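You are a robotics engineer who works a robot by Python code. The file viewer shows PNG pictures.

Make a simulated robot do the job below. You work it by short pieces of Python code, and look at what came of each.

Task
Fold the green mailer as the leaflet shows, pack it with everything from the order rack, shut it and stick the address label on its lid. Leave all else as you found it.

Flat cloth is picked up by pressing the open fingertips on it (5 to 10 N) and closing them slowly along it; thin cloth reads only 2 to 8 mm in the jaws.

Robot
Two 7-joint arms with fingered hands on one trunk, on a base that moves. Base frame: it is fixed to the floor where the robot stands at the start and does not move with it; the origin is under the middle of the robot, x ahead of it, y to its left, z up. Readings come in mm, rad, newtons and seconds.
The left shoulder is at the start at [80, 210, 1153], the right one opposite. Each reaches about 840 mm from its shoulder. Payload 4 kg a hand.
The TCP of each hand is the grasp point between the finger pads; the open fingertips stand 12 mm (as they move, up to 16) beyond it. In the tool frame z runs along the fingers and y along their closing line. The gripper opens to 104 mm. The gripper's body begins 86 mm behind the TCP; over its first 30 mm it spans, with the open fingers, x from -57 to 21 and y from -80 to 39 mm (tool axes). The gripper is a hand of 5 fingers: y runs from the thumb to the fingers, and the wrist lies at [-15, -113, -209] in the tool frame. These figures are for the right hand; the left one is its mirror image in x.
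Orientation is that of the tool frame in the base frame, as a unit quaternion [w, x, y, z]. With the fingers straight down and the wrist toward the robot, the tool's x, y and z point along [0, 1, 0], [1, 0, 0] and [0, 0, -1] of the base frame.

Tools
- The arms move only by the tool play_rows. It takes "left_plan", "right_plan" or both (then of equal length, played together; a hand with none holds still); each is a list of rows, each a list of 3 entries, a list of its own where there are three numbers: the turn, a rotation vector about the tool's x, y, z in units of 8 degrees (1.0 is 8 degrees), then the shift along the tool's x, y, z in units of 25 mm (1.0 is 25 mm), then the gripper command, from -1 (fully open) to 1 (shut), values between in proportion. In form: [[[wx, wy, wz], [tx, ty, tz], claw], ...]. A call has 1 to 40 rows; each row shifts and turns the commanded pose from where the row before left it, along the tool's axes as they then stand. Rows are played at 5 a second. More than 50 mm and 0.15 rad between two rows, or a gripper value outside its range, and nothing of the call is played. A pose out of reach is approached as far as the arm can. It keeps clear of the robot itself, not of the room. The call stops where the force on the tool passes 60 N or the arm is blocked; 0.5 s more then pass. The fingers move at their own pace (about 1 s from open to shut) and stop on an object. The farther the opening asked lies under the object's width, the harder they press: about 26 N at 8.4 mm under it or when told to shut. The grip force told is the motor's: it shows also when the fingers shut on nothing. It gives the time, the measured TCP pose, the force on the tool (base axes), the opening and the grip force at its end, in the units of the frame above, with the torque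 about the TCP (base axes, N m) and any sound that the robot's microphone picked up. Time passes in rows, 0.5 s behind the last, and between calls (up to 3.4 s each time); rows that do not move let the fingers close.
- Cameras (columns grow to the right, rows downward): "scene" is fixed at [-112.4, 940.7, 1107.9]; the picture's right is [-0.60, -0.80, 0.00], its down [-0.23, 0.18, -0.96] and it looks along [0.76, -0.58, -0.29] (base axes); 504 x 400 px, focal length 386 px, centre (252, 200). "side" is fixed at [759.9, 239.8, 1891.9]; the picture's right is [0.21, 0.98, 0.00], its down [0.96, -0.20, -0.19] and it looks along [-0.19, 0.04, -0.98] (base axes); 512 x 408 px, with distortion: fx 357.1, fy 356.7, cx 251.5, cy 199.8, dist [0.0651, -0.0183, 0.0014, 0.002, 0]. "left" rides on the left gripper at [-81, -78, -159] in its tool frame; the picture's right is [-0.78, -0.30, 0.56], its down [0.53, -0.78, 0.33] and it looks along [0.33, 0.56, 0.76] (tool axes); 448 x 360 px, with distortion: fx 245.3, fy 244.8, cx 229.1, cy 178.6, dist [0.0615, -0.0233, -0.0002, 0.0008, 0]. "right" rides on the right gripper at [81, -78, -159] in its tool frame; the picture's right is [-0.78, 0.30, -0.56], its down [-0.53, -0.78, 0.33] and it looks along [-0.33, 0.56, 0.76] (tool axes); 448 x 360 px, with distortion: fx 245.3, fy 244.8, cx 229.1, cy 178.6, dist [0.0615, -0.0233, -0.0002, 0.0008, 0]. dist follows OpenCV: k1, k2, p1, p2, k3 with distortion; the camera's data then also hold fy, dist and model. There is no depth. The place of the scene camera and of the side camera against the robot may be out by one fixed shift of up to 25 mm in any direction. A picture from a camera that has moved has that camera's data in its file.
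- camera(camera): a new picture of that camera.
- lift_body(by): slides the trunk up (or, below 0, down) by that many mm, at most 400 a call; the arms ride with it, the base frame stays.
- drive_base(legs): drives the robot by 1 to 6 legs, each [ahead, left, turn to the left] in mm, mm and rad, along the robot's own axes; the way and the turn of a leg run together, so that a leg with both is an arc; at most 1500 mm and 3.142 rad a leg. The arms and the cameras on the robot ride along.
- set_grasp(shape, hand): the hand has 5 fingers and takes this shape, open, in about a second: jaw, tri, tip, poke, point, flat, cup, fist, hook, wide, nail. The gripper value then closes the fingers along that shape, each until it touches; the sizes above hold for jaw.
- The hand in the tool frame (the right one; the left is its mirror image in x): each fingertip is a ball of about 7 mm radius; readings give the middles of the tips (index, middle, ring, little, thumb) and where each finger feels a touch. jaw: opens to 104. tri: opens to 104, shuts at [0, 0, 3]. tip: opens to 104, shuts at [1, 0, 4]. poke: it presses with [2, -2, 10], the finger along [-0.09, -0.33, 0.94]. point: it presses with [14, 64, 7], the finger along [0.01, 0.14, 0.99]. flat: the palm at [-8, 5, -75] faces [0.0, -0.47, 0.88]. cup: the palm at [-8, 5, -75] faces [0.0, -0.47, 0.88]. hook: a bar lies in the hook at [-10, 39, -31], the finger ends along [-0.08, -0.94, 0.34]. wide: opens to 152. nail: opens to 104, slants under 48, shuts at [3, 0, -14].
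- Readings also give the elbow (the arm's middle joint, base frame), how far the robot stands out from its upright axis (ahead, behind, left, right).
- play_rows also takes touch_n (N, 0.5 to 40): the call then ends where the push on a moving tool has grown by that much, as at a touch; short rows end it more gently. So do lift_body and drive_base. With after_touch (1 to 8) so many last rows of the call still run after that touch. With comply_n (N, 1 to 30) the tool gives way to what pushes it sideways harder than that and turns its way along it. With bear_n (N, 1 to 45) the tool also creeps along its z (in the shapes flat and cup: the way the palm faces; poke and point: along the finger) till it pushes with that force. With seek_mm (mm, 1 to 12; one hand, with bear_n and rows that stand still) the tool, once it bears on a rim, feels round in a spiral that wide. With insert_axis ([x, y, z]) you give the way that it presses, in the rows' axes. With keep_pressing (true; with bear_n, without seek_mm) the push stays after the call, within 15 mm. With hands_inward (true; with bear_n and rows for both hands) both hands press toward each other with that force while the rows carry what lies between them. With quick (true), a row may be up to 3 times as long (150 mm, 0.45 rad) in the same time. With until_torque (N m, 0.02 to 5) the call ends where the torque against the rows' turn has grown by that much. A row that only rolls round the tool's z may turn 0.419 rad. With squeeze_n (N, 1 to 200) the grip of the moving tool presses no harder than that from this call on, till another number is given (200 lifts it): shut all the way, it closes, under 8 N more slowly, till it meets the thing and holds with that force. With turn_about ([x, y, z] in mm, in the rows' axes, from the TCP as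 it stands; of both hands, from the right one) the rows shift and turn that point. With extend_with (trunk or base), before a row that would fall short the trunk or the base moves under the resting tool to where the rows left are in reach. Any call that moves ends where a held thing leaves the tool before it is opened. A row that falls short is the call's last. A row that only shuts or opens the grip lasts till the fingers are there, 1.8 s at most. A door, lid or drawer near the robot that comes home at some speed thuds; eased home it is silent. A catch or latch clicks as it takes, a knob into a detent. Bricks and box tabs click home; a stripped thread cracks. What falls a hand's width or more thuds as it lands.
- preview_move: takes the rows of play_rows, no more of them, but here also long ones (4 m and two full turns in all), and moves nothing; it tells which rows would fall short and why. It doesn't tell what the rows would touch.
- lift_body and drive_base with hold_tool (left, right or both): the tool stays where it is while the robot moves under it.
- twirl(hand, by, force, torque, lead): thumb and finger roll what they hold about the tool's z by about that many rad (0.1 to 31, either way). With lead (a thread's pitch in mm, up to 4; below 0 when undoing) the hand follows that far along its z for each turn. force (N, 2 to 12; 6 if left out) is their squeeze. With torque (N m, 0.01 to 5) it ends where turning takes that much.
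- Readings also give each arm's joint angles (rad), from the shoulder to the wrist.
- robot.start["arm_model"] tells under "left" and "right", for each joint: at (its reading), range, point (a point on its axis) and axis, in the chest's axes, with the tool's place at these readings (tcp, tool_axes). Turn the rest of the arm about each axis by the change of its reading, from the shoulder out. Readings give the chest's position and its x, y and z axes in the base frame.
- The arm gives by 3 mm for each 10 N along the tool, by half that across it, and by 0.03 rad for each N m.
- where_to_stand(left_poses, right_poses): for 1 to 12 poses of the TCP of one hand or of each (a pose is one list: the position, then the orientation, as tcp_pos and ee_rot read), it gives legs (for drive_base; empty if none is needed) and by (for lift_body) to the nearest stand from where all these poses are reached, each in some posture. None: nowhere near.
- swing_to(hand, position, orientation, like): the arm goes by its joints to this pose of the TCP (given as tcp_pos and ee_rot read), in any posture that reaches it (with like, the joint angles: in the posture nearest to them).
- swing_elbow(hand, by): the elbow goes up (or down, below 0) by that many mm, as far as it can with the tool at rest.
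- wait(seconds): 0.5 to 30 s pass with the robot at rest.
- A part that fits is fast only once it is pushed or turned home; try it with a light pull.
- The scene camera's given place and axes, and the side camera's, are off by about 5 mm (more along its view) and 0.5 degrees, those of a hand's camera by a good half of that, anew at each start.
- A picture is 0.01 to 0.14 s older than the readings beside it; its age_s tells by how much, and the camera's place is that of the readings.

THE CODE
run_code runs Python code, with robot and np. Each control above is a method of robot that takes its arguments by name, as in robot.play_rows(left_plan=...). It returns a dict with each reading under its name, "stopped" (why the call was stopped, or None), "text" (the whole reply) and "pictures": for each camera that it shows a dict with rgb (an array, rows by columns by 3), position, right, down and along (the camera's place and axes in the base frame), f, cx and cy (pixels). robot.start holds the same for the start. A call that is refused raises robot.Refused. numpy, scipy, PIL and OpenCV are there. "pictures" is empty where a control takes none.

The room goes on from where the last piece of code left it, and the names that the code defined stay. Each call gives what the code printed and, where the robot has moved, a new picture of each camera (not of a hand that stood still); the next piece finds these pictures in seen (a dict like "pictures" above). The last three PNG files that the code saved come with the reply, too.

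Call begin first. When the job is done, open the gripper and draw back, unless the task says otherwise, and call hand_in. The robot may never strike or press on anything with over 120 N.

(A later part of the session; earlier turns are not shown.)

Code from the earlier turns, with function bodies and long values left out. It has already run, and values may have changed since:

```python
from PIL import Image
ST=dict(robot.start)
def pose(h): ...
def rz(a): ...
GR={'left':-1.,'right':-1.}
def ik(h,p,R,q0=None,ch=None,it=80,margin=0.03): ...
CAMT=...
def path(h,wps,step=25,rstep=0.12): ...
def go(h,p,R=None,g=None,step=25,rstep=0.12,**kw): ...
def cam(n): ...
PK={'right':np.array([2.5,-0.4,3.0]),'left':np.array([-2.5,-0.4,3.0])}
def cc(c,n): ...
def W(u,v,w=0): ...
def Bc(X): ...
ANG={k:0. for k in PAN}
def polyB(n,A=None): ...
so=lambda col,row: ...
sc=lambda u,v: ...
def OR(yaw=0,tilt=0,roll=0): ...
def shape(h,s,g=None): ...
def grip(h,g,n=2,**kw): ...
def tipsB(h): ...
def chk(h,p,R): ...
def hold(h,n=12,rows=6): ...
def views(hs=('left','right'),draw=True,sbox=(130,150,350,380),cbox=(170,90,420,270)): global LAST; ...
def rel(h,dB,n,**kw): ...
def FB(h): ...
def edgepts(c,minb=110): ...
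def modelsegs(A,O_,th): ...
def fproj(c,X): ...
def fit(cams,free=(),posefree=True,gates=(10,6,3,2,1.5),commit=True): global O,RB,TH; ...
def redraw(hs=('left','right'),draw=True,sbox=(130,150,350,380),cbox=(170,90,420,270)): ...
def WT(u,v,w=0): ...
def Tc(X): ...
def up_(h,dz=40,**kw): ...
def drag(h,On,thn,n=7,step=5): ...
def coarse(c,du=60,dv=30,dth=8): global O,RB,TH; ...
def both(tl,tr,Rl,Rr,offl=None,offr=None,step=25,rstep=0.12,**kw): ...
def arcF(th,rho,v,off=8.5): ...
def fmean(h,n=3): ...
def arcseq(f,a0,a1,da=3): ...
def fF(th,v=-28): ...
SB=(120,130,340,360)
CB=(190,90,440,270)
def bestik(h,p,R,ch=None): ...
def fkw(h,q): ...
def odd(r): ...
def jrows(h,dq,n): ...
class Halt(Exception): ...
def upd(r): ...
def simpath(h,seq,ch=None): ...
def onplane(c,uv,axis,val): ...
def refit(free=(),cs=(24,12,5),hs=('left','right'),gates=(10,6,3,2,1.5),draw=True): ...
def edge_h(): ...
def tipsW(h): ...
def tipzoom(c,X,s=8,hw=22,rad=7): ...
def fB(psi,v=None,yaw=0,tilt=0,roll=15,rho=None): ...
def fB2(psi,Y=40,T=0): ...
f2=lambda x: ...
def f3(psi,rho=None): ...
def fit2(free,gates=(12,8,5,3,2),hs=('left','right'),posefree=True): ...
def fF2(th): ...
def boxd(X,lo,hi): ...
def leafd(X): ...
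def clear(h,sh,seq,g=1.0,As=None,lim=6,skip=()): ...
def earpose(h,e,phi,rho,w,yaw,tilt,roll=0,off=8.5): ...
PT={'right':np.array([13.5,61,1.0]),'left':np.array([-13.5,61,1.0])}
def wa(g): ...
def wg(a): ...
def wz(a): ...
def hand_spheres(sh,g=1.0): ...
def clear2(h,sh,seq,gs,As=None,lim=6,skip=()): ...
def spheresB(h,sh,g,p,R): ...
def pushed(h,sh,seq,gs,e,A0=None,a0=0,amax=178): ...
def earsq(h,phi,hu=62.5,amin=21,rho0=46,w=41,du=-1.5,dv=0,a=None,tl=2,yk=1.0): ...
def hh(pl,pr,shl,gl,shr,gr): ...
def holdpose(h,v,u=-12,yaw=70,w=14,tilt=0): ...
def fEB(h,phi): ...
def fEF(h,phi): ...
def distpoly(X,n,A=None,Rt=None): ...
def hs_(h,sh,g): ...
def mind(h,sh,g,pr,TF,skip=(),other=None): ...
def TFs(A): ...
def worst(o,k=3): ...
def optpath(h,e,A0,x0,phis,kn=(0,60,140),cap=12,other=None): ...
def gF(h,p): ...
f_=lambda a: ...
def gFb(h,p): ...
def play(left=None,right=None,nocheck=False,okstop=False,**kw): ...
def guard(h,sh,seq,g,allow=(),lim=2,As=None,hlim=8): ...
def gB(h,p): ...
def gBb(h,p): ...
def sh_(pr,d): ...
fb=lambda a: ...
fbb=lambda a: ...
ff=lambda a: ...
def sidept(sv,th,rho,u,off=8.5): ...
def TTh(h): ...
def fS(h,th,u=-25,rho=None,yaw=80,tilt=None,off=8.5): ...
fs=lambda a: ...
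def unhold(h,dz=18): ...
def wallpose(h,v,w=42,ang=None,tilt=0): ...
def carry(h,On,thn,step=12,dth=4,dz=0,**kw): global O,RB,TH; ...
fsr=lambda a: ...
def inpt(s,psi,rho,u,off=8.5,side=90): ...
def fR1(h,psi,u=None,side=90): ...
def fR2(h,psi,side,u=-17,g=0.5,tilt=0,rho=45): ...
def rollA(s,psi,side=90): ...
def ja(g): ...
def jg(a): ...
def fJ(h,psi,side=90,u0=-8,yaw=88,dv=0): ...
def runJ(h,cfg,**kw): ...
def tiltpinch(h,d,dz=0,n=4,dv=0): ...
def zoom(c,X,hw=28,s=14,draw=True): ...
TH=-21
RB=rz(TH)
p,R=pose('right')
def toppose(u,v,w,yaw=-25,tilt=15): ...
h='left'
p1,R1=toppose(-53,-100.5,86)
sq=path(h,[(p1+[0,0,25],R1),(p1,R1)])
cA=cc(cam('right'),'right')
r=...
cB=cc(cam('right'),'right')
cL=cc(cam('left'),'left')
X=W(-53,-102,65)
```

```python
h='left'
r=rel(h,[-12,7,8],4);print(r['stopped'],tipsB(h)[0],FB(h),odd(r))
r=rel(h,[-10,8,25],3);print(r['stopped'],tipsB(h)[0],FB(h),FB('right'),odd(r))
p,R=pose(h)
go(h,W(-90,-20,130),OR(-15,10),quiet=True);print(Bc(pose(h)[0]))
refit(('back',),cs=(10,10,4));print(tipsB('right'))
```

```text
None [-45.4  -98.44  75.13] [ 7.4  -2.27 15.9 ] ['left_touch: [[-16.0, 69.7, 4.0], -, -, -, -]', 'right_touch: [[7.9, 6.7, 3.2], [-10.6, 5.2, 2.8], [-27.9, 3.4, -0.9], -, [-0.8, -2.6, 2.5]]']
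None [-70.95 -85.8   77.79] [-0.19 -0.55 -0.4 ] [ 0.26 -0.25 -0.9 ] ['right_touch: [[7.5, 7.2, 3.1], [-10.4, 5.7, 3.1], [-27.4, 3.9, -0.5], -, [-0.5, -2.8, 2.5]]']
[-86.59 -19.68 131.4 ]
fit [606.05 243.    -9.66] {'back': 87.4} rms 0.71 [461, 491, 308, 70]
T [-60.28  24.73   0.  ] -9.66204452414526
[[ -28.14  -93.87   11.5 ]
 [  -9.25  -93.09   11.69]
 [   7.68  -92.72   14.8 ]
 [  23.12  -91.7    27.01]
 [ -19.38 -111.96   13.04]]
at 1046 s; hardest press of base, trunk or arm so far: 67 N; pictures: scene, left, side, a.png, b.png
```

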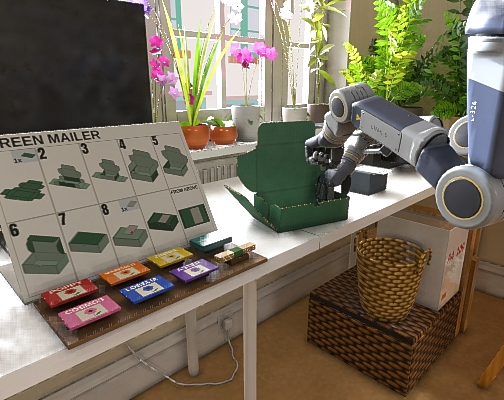

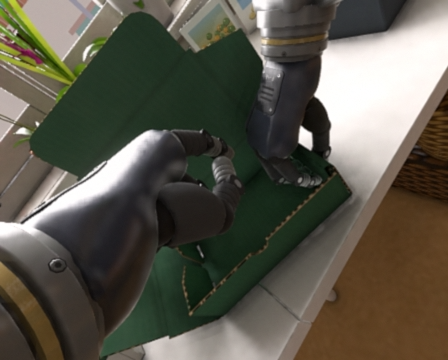

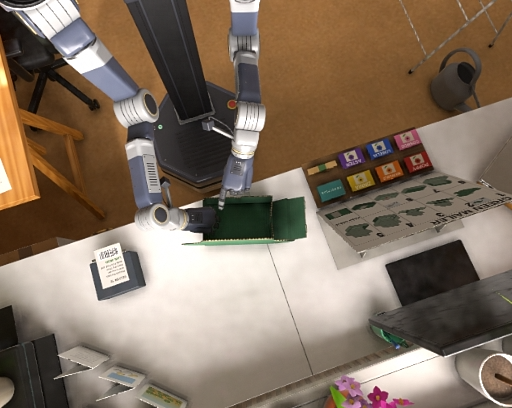

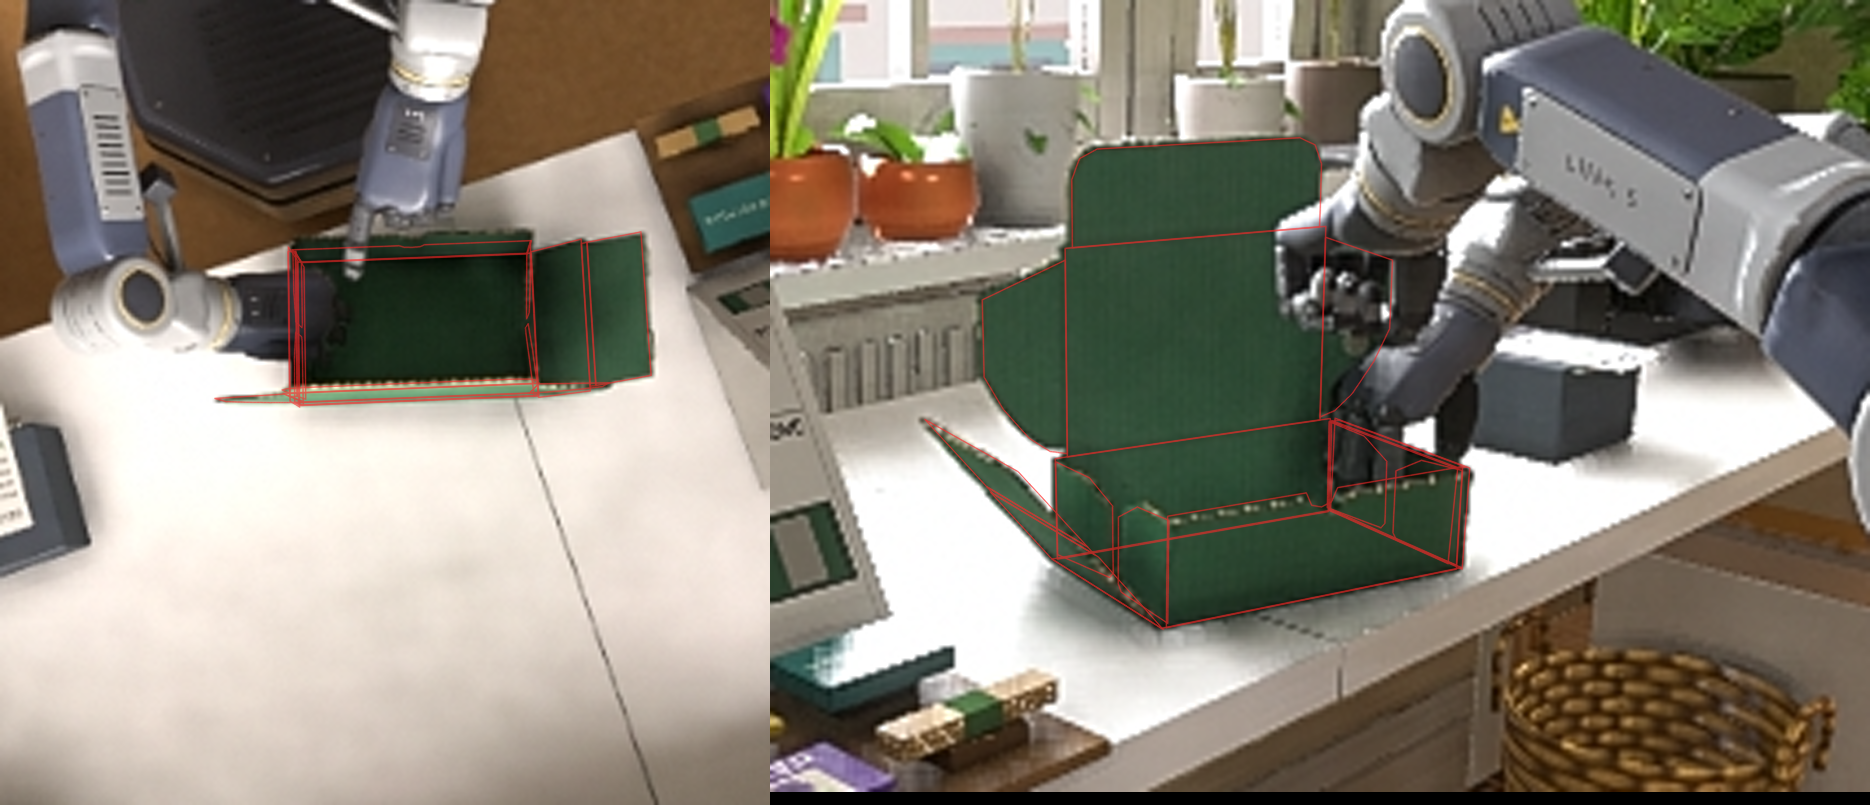

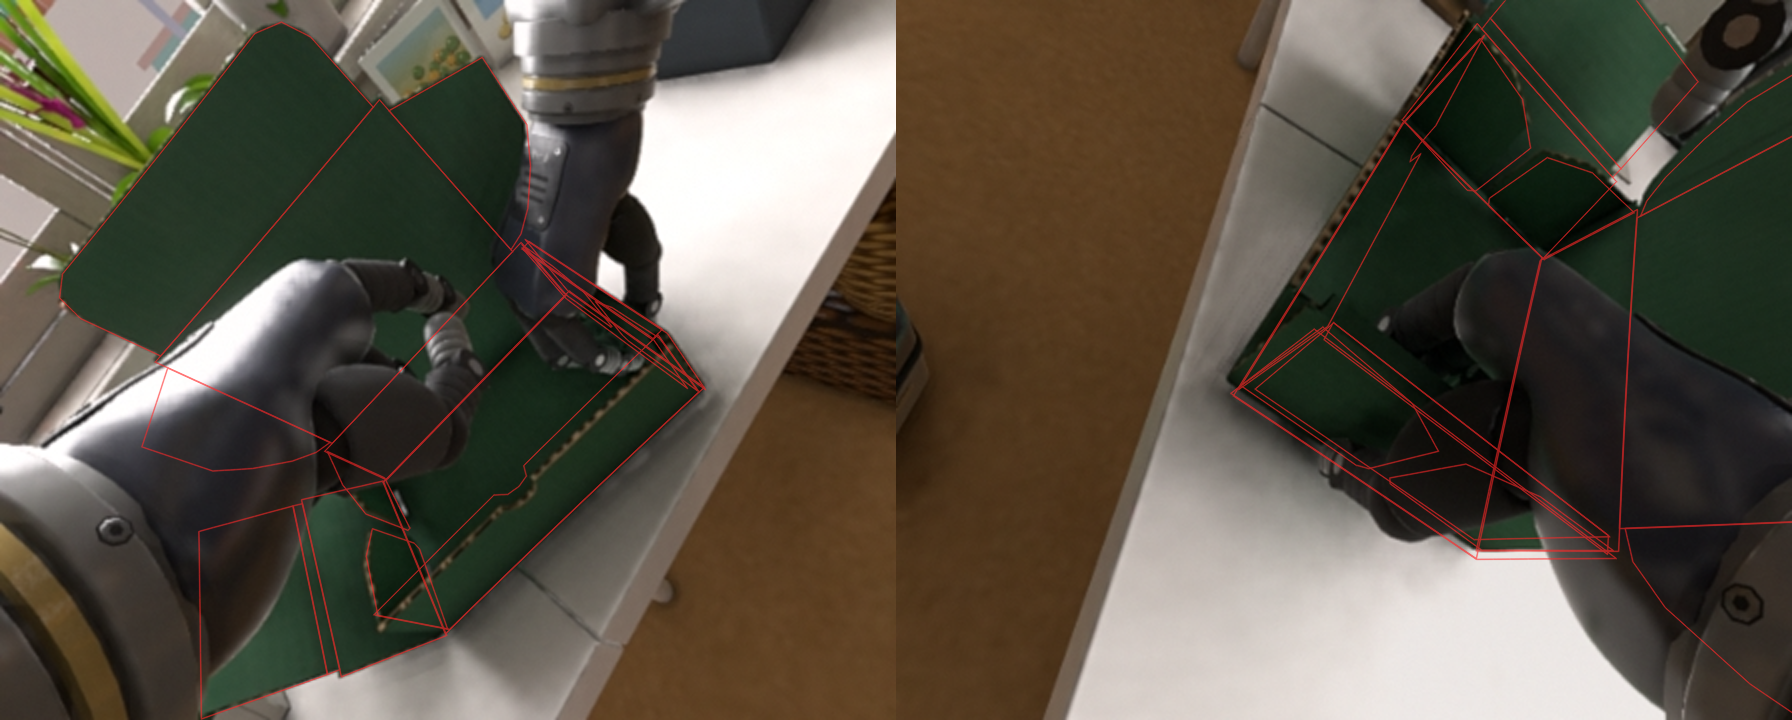

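```python
ANG['front']=83
print(CAMT['left'])
def campose(h,p,R):
    return p+R@CAMT[h][0], CAMT[h][1]@R.T
def pix(h,p,R,X):
    c,M=campose(h,p,R);q=M@(X-c);return np.array([229.1+245.3*q[0]/q[2],178.6+245.3*q[1]/q[2]]),q[2]
c=LAST['left'];print(campose('left',*pose('left')),c['position'],c['right'],c['down'],c['along'])
TF0=TFs(ANG);_,Xo,ro=spheresB('right','jaw',1,*pose('right'))
Xt=W(-62,-104,62);res=[]
for yaw in range(-20,75,10):
  for tilt in range(0,50,10):
    for roll in(-30,-15,0,15,30):
      for d in(130,160,190,220,250):
        for w in(85,):
            R=OR(yaw,tilt,roll);p=W(-62-d,-102,w)-R@CAMT['left'][0]
            uv,z=pix('left',p,R,Xt)
            if z<50 or not(25<uv[0]<425 and 25<uv[1]<335) or not(uv[0]>275 or uv[1]<115):continue
            m=min(v[0] for v in mind('left','point',1,(p,R),TF0,(),(Xo,ro)).values())
            if m<15:continue
            q,e1,e2=ik('left',p,R,it=40)
            if e1<1 and q[5]<-0.5: res.append((d,yaw,tilt,roll,np.round(uv).tolist(),round(m),np.round(q,2).tolist()))
res.sort(key=lambda x:x[0]);print(len(res));[print(x) for x in res[:14]];
```

```text
(array([ -82.3 ,  -77.25, -160.38]), array([[-0.78, -0.3 ,  0.56],
       [ 0.54, -0.78,  0.33],
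       [ 0.33,  0.56,  0.76]]))
(array([ 389.63,  215.81, 1010.12]), array([[-0.52, -0.61, -0.6 ],
       [-0.39,  0.79, -0.47],
       [ 0.76, -0.01, -0.65]])) [ 389.85  219.77 1010.28] [-0.52 -0.61 -0.6 ] [-0.39  0.8  -0.46] [ 0.76 -0.   -0.65]
1
(250, -20, 20, -30, [62.0, 73.0], 43, [-0.66, -0.12, 0.18, 1.13, 1.6, -0.56, -1.34])
at 1046 s; hardest press of base, trunk or arm so far: 67 N; pictures: none, as the robot has not moved
```

```python
h='left'
def ptpose(h,u,v,w,yaw=0,tilt=15,roll=0,off=None):
    R=OR(yaw,tilt,roll);return (W(u,v,w)-R@(PT[h] if off is None else off),R)
p1,R1=ptpose(h,-88,-55,50,-10,30)
sq=path(h,[(p1+RB@[-15,0,45],R1),(p1,R1)])
guard(h,'point',sq,1,hlim=5)
play(left=sq,quiet=True)
r=rel(h,[16,0,0],10,touch_n=3);print(r['stopped'],tipsB(h)[0],FB(h),odd(r))
r=rel(h,[-20,0,5],3)
ANG['front']=90
fit2(('back','front'),gates=(8,5,3,2))
p1,R1=ptpose(h,88,135,140,-25,25,-10)
sq=path(h,[(pose(h)[0]+RB@[-20,60,80],OR(-10,20)),(p1+RB@[-100,60,30],R1),(p1+RB@[0,45,0],R1),(p1,R1)])
guard(h,'point',sq,1,hlim=5);print(simpath(h,sq))
```

```text
clear left {}
  hands (30.4, 'tip0', 'palm', 0)
PATH CHECK left j6 -0.07 margin 0.74 err 0.1 [-0.53 -0.31  0.07  1.55  0.14 -0.07 -0.12]
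Traceback (most recent call last):
  File "code136", line 7, in <module>
    play(left=sq,quiet=True)
    ~~~~^^^^^^^^^^^^^^^^^^^^
  File "code94", line 3, in play
    r=_play1(left=left,right=right,nocheck=nocheck,**kw)
  File "code49", line 26, in play
    print('PATH CHECK',h,'j6 %.2f margin %.2f err %.1f'%(j6,mg,er),q);raise Halt()
                                                                      ^^^^^^^^^^^^
Halt
at 1046 s; hardest press of base, trunk or arm so far: 67 N; pictures: none, as the robot has not moved
```

```python
h='left'
p1,R1=ptpose(h,-88,-50,50,-12,10)
sq=path(h,[(p1+RB@[-15,0,45],R1),(p1,R1)])
guard(h,'point',sq,1,hlim=5);print(simpath(h,sq))
play(left=sq,quiet=True)
r=rel(h,[16,0,0],10,touch_n=3);print(r['stopped'],tipsB(h)[0],FB(h),odd(r))
r=rel(h,[-20,0,5],3)
ANG['front']=90
fit2(('back','front'),gates=(8,5,3,2))
p1,R1=ptpose(h,88,137,140,-30,15,-20)
sq=path(h,[(pose(h)[0]+RB@[-10,60,90],OR(-10,10)),(p1+RB@[-100,60,30],R1),(p1+RB@[0,45,0],R1),(p1,R1)])
guard(h,'point',sq,1,hlim=5);print(simpath(h,sq))
```

```text
clear left {}
  hands (31.4, 'tip0', 'palm', 0)
(np.float64(-0.7406340034668474), np.float64(0.6613744758934066), np.float64(0.022856219452062093), array([-0.55, -0.17,  0.15,  1.73,  0.12, -0.74, -0.14]))
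None [-75.23 -48.58  49.11] [-1.68  0.93  0.1 ] ['left_touch: [[-10.1, 68.3, 5.9], -, -, -, -]', 'right_touch: [[5.2, 6.9, 4.4], [-10.4, 4.6, 3.2], [-27.4, 2.8, 0.1], -, [-0.6, -3.1, 2.2]]']
fit [611.4  243.63 -12.49] {'back': 87.4, 'front': 85.1} rms 0.88 [470, 541, 138, 261]
T [-54.9  24.7   0. ] -12.490172923936804
clear left {('palm', 'leaflet'): (-20.0, 19), ('f2', 'leaflet'): (-7.5, 18), ('f3', 'leaflet'): (-7.5, 17), ('f1', 'leaflet'): (-3.4, 18), ('cuff', 'leaflet'): (-11.1, 19), ('thumbbase', 'leaflet'): (-2.1, 19)}
BAD {('palm', 'leaflet'): (-20.0, 19), ('f2', 'leaflet'): (-7.5, 18), ('f3', 'leaflet'): (-7.5, 17), ('f1', 'leaflet'): (-3.4, 18), ('cuff', 'leaflet'): (-11.1, 19), ('thumbbase', 'leaflet'): (-2.1, 19)}
Traceback (most recent call last):
  File "code137", line 12, in <module>
    guard(h,'point',sq,1,hlim=5);print(simpath(h,sq))
    ~~~~~^^^^^^^^^^^^^^^^^^^^^^^
  File "code96", line 3, in guard
    _guard0(h,sh,seq,g,allow,lim,As)
    ~~~~~~~^^^^^^^^^^^^^^^^^^^^^^^^^
  File "code83", line 5, in guard
    if bad: print('BAD',bad);raise Halt()
                             ^^^^^^^^^^^^
Halt
at 1051 s; hardest press of base, trunk or arm so far: 67 N; pictures: scene, left, side, a.png, b.png
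```

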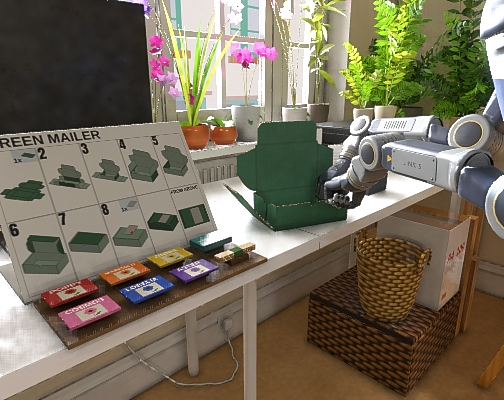

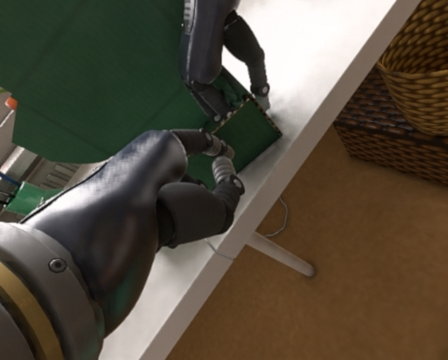

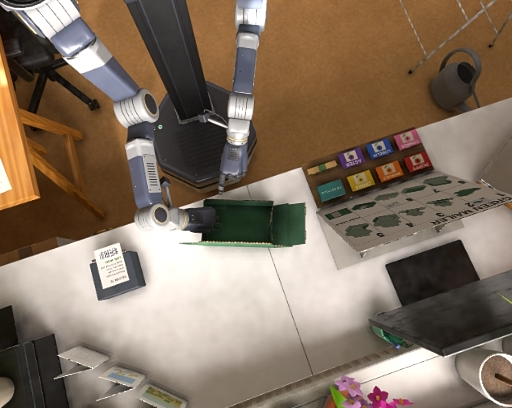

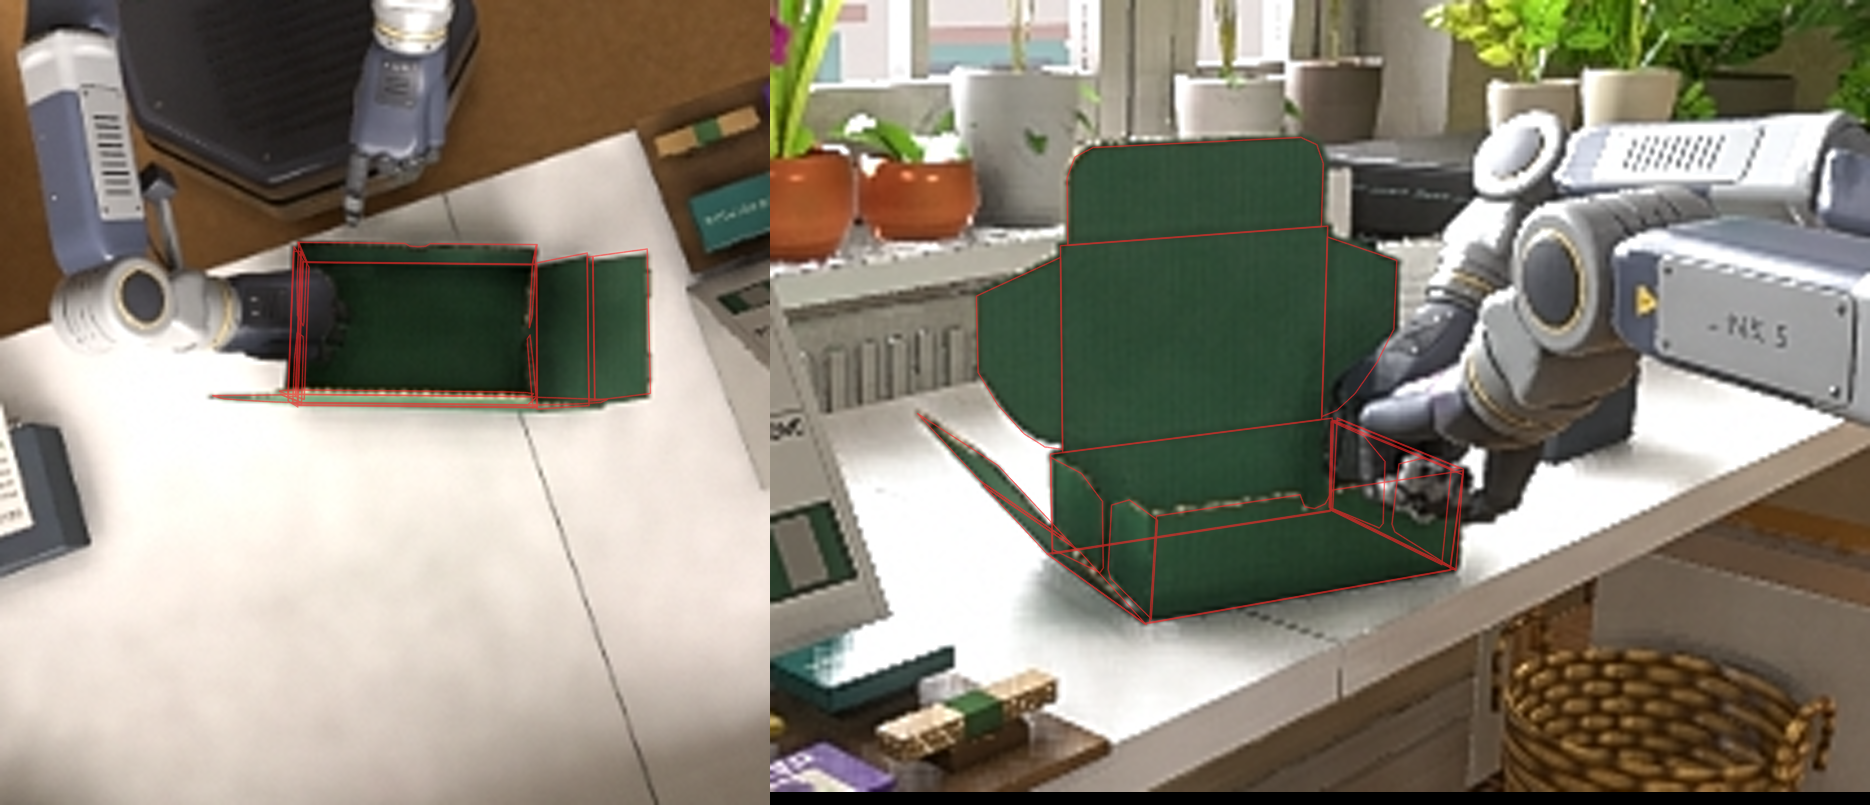

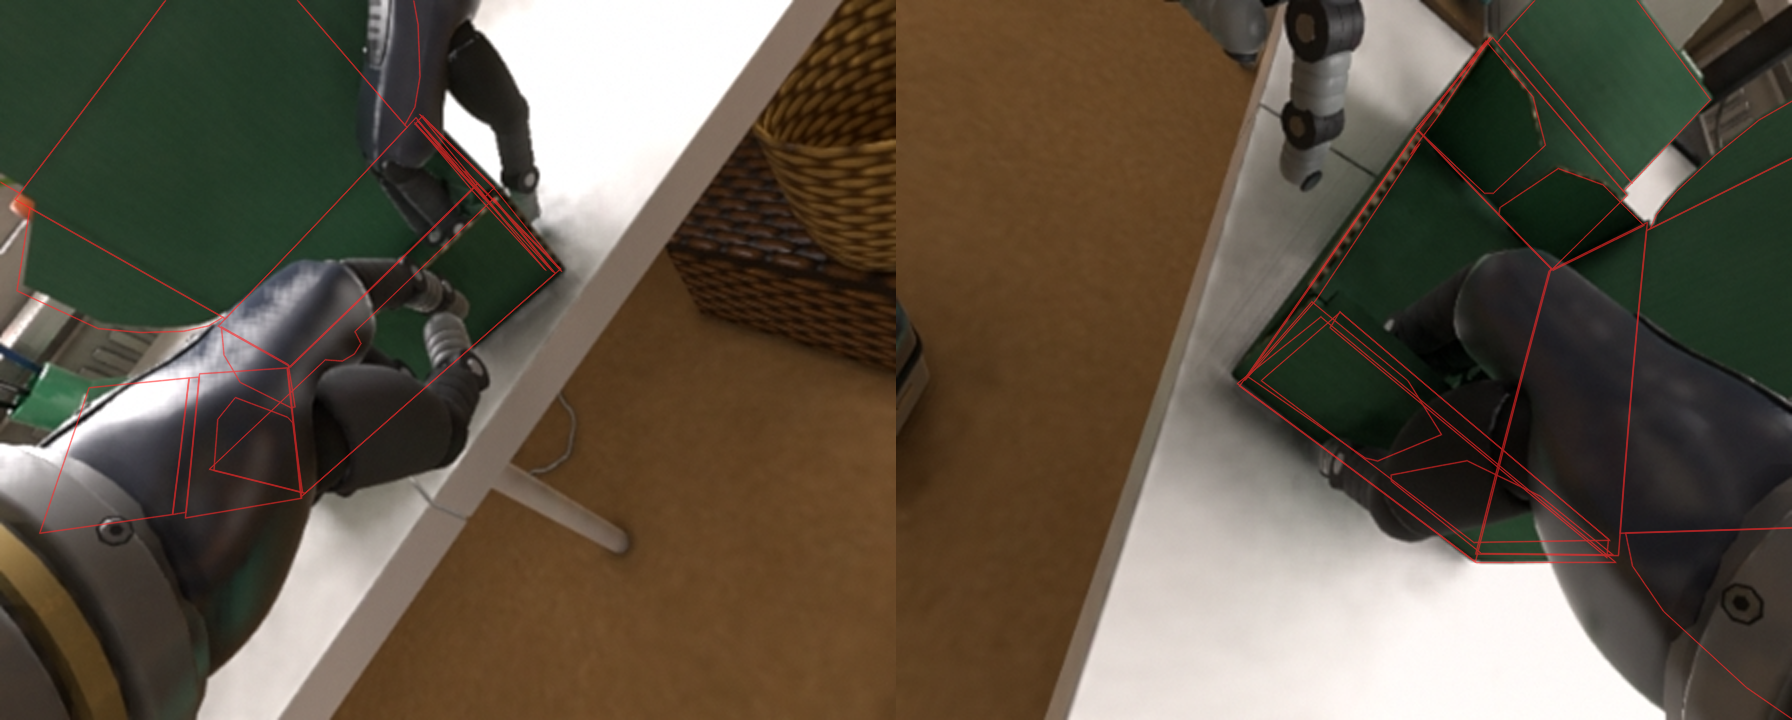

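```python
h='left'
p1,R1=ptpose(h,-53,-104,88,-20,8)
sq=path(h,[(pose(h)[0]+[0,0,45],R1),(p1,R1)])
guard(h,'point',sq,1,hlim=4);play(left=sq,quiet=True)
PR=[]
for v in(-110,-107,-104,-101,-98):
    go(h,*ptpose(h,-53,v,82,-20,8),quiet=True,step=5)
    r=rel(h,[0,0,-14],14,touch_n=1.5)
    p,R=pose(h);t=Bc(p+R@PT[h]);tc=r.get('left_touch')
    cp=Bc(p+R@np.array(tc[0])) if tc and tc[0] else None
    print(v,bool(r['stopped']),t,cp,FB(h));PR.append(t)
    rel(h,[0,0,9],2)
cA=cc(cam('right'),'right')
Image.fromarray(np.hstack([zoom(cA,W(-53,-102,65),hw=45,s=9,draw=d) for d in(False,True)])).save('b.png')
```

```text
clear left {}
  hands (4.8, 'f0', 'palm', 4)
-110 True [ -54.78 -111.43   73.12] [ -53.47 -110.34   69.4 ] [-0.99 -1.55  1.9 ]
-107 True [ -52.1  -108.44   76.02] [ -50.99 -106.81   72.66] [0.25 0.26 1.2 ]
-104 True [ -53.33 -103.55   76.92] [ -51.39 -104.89   71.98] [-1.13  0.47  1.  ]
-101 True [ -52.74 -101.59   75.7 ] [ -51.44 -106.23   72.38] [-0.43  0.11  1.3 ]
-98 True [-52.09 -97.57  73.42] None [ 0.09 -0.39 -0.1 ]
at 1074 s; hardest press of base, trunk or arm so far: 67 N; pictures: scene, left, side, b.png
```

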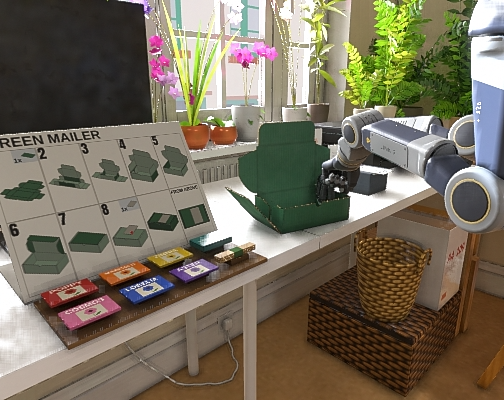

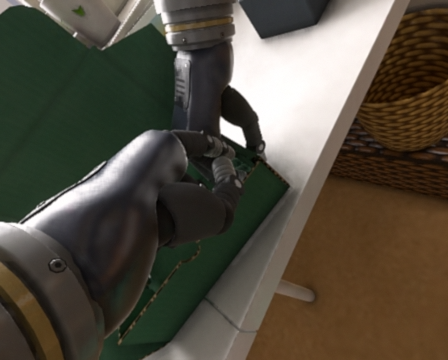

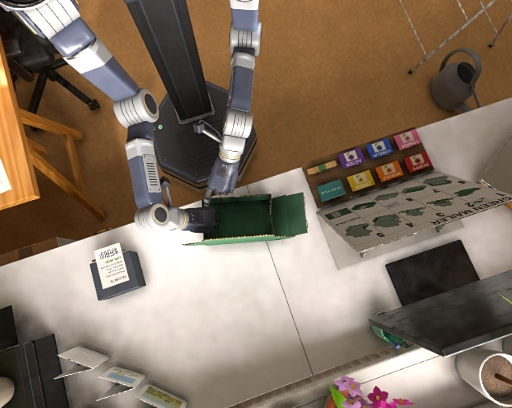

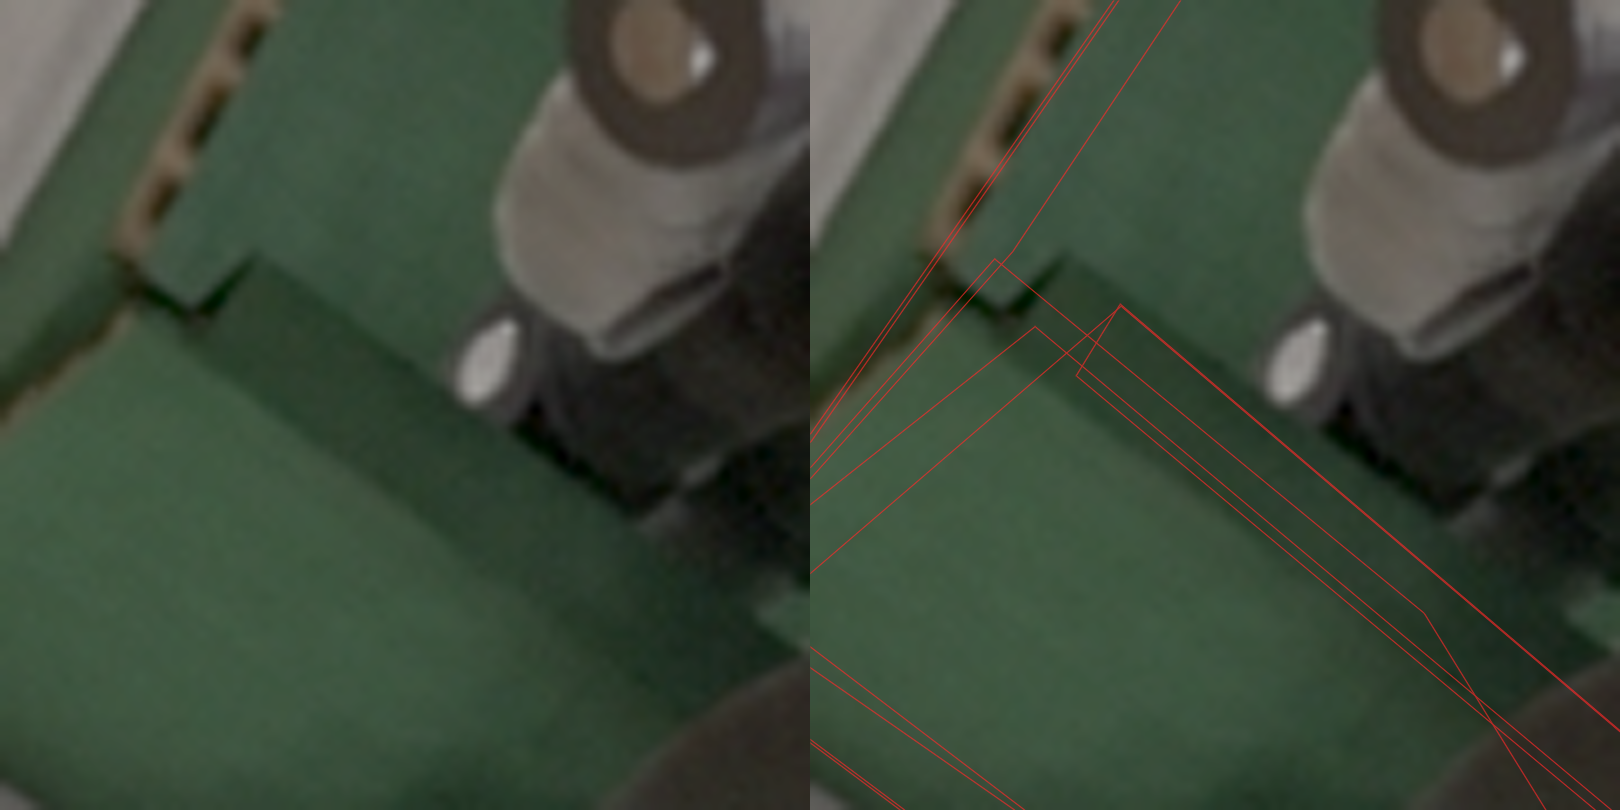

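```python
h='left'
p,R=pose(h)
go(h,p+RB@[-40,70,55],R,quiet=True)
shape(h,'jaw');shape(h,'poke')
refit(('back','front'),cs=(14,10,6))
p1,R1=ptpose(h,-8,-15,14,-15,5,off=PK[h])
sq=path(h,[(p1+RB@[-10,0,85],R1),(p1,R1)])
guard(h,'poke',sq,1,allow=('floor','table'),hlim=5);print(simpath(h,sq))
play(left=sq,quiet=True)
r=rel(h,[0,0,-12],8,touch_n=9);print(r['stopped'],tipsB(h)[0],FB(h))
h='right'
r=grip(h,0.62,2);print(FB(h),tipsB(h)[[1,4]])
p,R=pose(h);print(Bc(p))
r=go(h,W(-4,-104,30),OR(92,0),step=5,quiet=True);print(FB(h),Bc(pose(h)[0]),odd(r))
r=grip(h,1,3,squeeze_n=8);print(r['right_width'],r['right_finger_force'],FB(h),tipsB(h)[[1,4]],odd(r))
fit2(('back','front'),gates=(8,5,3,2))
```

```text
fit [600.27 242.3   -7.74] {'back': 87.1, 'front': 86.2} rms 0.73 [449, 393, 317, 73]
T [-66.11  24.74   0.  ] -7.743339309822256
clear left {('tip0', 'floor'): (4.2, 8), ('thumbbase', 'front'): (5.4, 8)}
  hands (22.9, 'palm', 'palm', 8)
(np.float64(-0.8079822450785193), np.float64(0.7303431627238679), np.float64(0.0493345024951111), array([-0.47,  0.33,  0.22,  1.19,  0.16, -0.81, -0.35]))
stopped in row 8 (left hand): the force on the tool changed by as much as was asked; the commanded pose now lies on the row's line, as far along as the tool got [ -6.67 -15.96  10.9 ] [-0.31  0.06  0.7 ]
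[-0.44 -0.46  3.5 ] [[  -5.43  -86.34   11.77]
 [ -15.12 -121.86   12.84]]
[ -16.66 -103.59   15.6 ]
[0.38 1.67 0.2 ] [  -5.03 -104.53   29.4 ] ['left_touch: [[-5.4, 4.3, 10.2], -, -, -, -]', 'right_touch: [[6.4, 11.2, 4.6], -, -, -, -]']
8.3 7.4 [-0.03 -0.51  0.1 ] [[   6.07  -94.38   25.19]
 [  -4.97 -114.76   26.04]] ['left_touch: [[-5.2, 4.2, 10.9], -, -, -, -]', 'right_touch: [[5.8, 5.5, 3.5], [-10.2, 3.6, 4.6], [-26.6, 3.0, 1.0], -, [-0.3, -4.4, 2.7]]']
fit [604.48 242.38  -8.91] {'back': 87.1, 'front': 85.3} rms 0.95 [478, 524, 109, 191]
T [-61.92  24.31   0.  ] -8.911074906272589
at 1088 s; hardest press of base, trunk or arm so far: 67 N; pictures: scene, right, left, side, a.png, b.png
```

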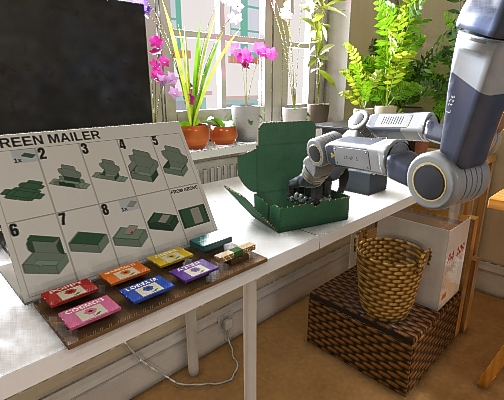

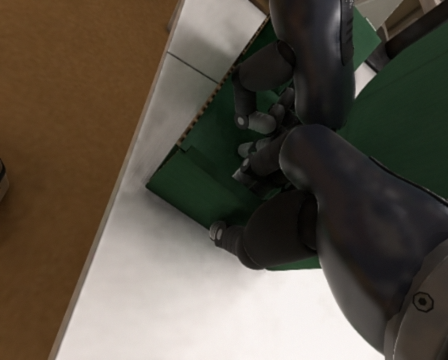

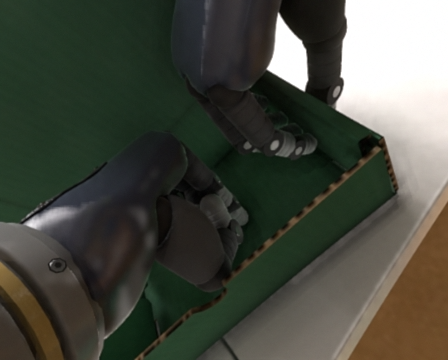

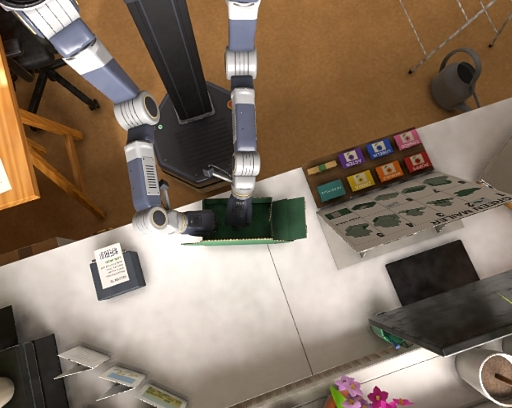

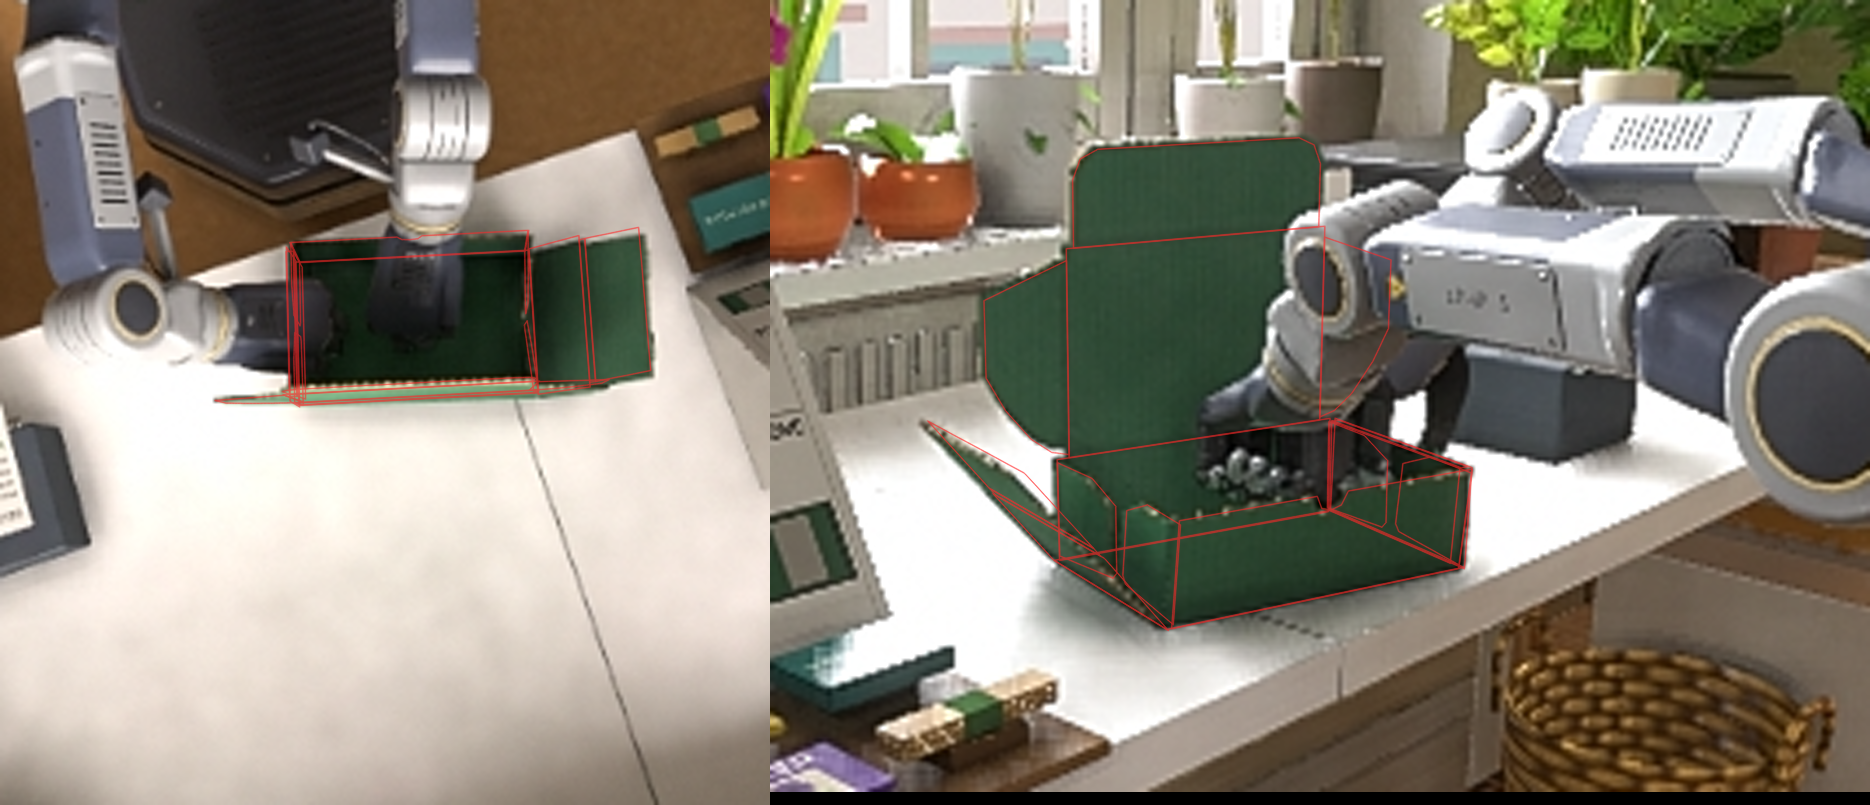

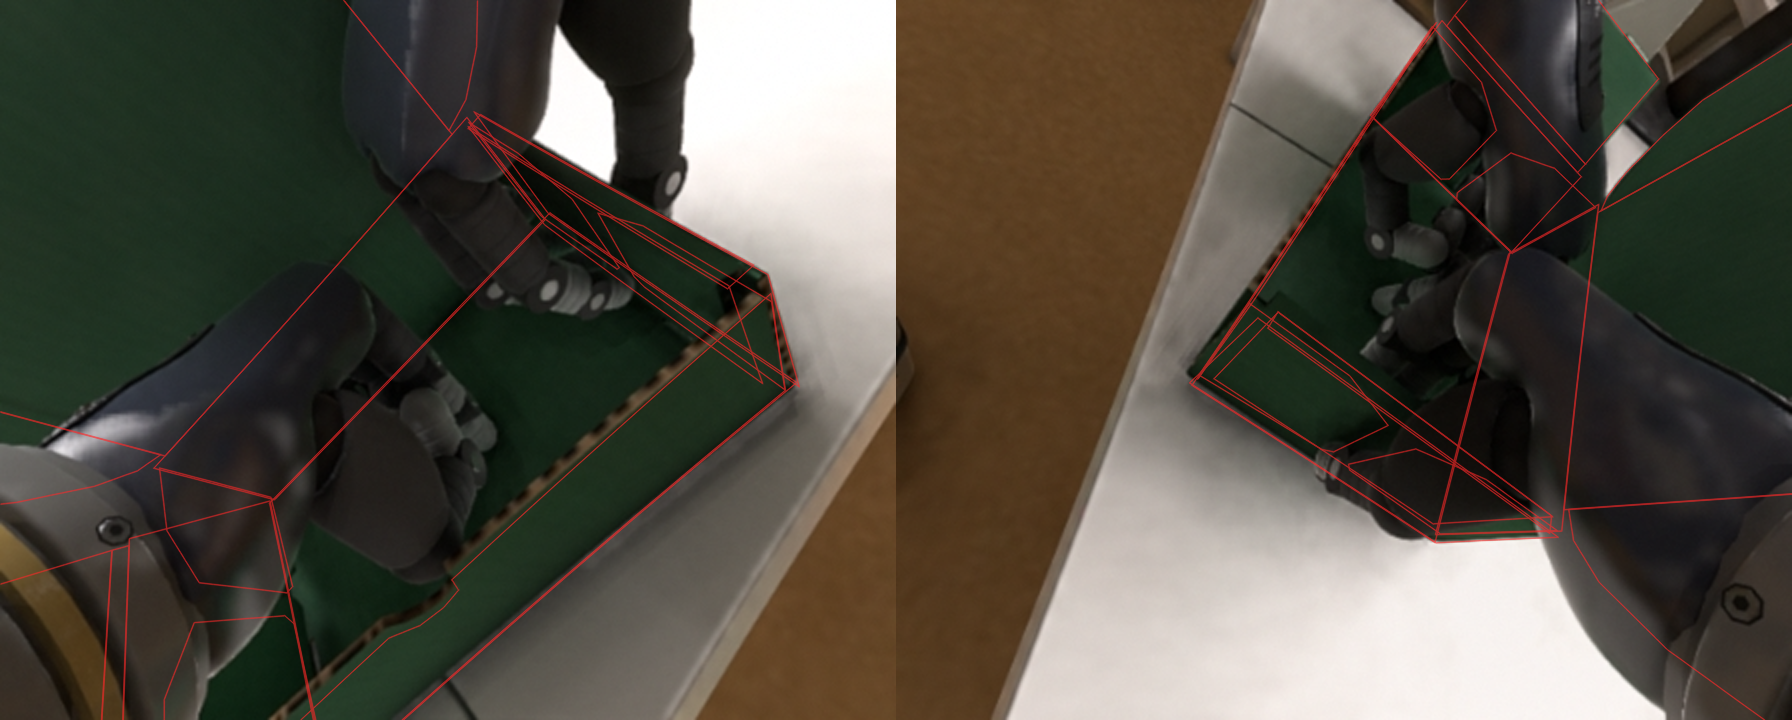

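```python
import inspect
views(sbox=SB,cbox=CB,draw=False)
print(tipsB('left').round(1));print(tipsB('right').round(1))
print(FB('left'),FB('right'),ST['right_opening'] if 'right_opening' in ST else [k for k in ST])
print(PK,PT)
```

```text
[[ -8.9 -17.4  11.5]
 [-15.7  -3.8  60.6]
 [-15.6  12.   69.2]
 [-15.5  23.9  74. ]
 [-18.1 -19.2  54.8]]
[[ -13.6  -95.2   26.3]
 [   3.8  -95.    25.2]
 [  19.4  -95.6   28.2]
 [  35.5  -94.6   40.2]
 [  -6.8 -115.6   26. ]]
[-0.34  0.25  2.5 ] [-0.02 -0.51  0.1 ] ['stopped', 'text', 't', 'left_tcp_pos', 'left_ee_rot', 'left_force', 'left_torque', 'left_width', 'left_finger_force', 'left_shape', 'left_fingertips', 'left_joint angles', 'left_elbow', 'right_tcp_pos', 'right_ee_rot', 'right_force', 'right_torque', 'right_width', 'right_finger_force', 'right_shape', 'right_fingertips', 'right_joint angles', 'right_elbow', 'trunk travel left (down, up)', 'robot x, y, heading', 'stands out', 'chest position', 'chest axes', 'pictures', 'arm_model', "left joints allow a turn about the tool's z of", "right joints allow a turn about the tool's z of", 'left_mean force', 'right_mean force', 'stopped in row 15 (right hand)', 'stopped in row 16 (right hand)', 'stopped in row 17 (right hand)', 'stopped in row 25 (right hand)', 'stopped in row 24 (right hand)', 'left hand out of reach, approached as far as the arm can', 'left_still pressing with', 'stopped in row 18 (right hand)', 'stopped in row 18 (left hand)', 'stopped in row 13 (right hand)', 'stopped in row 8 (left hand)', 'stopped in row 12 (left hand)', 'stopped in row 8 (right hand)', 'stopped in row 7 (left hand)', 'stopped in row 25 (left hand)', 'stopped in row 10 (right hand)', 'the left forearm leant on something, up to 61 N', 'hardest press of base, trunk or arm so far', 'stops so far',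 'stopped in row 19 (left hand)', 'the left forearm leant on something, up to 69 N', 'stopped in row 2 (left hand)', 'the left forearm leant on something, up to 59 N', 'the left forearm leant on something, up to 51 N', 'the left forearm leant on something, up to 35 N', 'the left forearm leant on something, up to 38 N', 'the left forearm leant on something, up to 39 N', 'stopped in row 9 (right hand)', 'stopped in row 5 (right hand)', 'stopped in row 9 (left hand)', 'stopped in row 5 (left hand)', 'stopped in row 12 (right hand)', 'right_still pressing with', 'stopped in row 2 (right hand)', 'stopped in row 10 (left hand)', 'left_touch', 'right_touch']
{'right': array([ 2.5, -0.4,  3. ]), 'left': array([-2.5, -0.4,  3. ])} {'right': array([13.5, 61. ,  1. ]), 'left': array([-13.5,  61. ,   1. ])}
at 1088 s; hardest press of base, trunk or arm so far: 67 N; pictures: a.png, b.png
```

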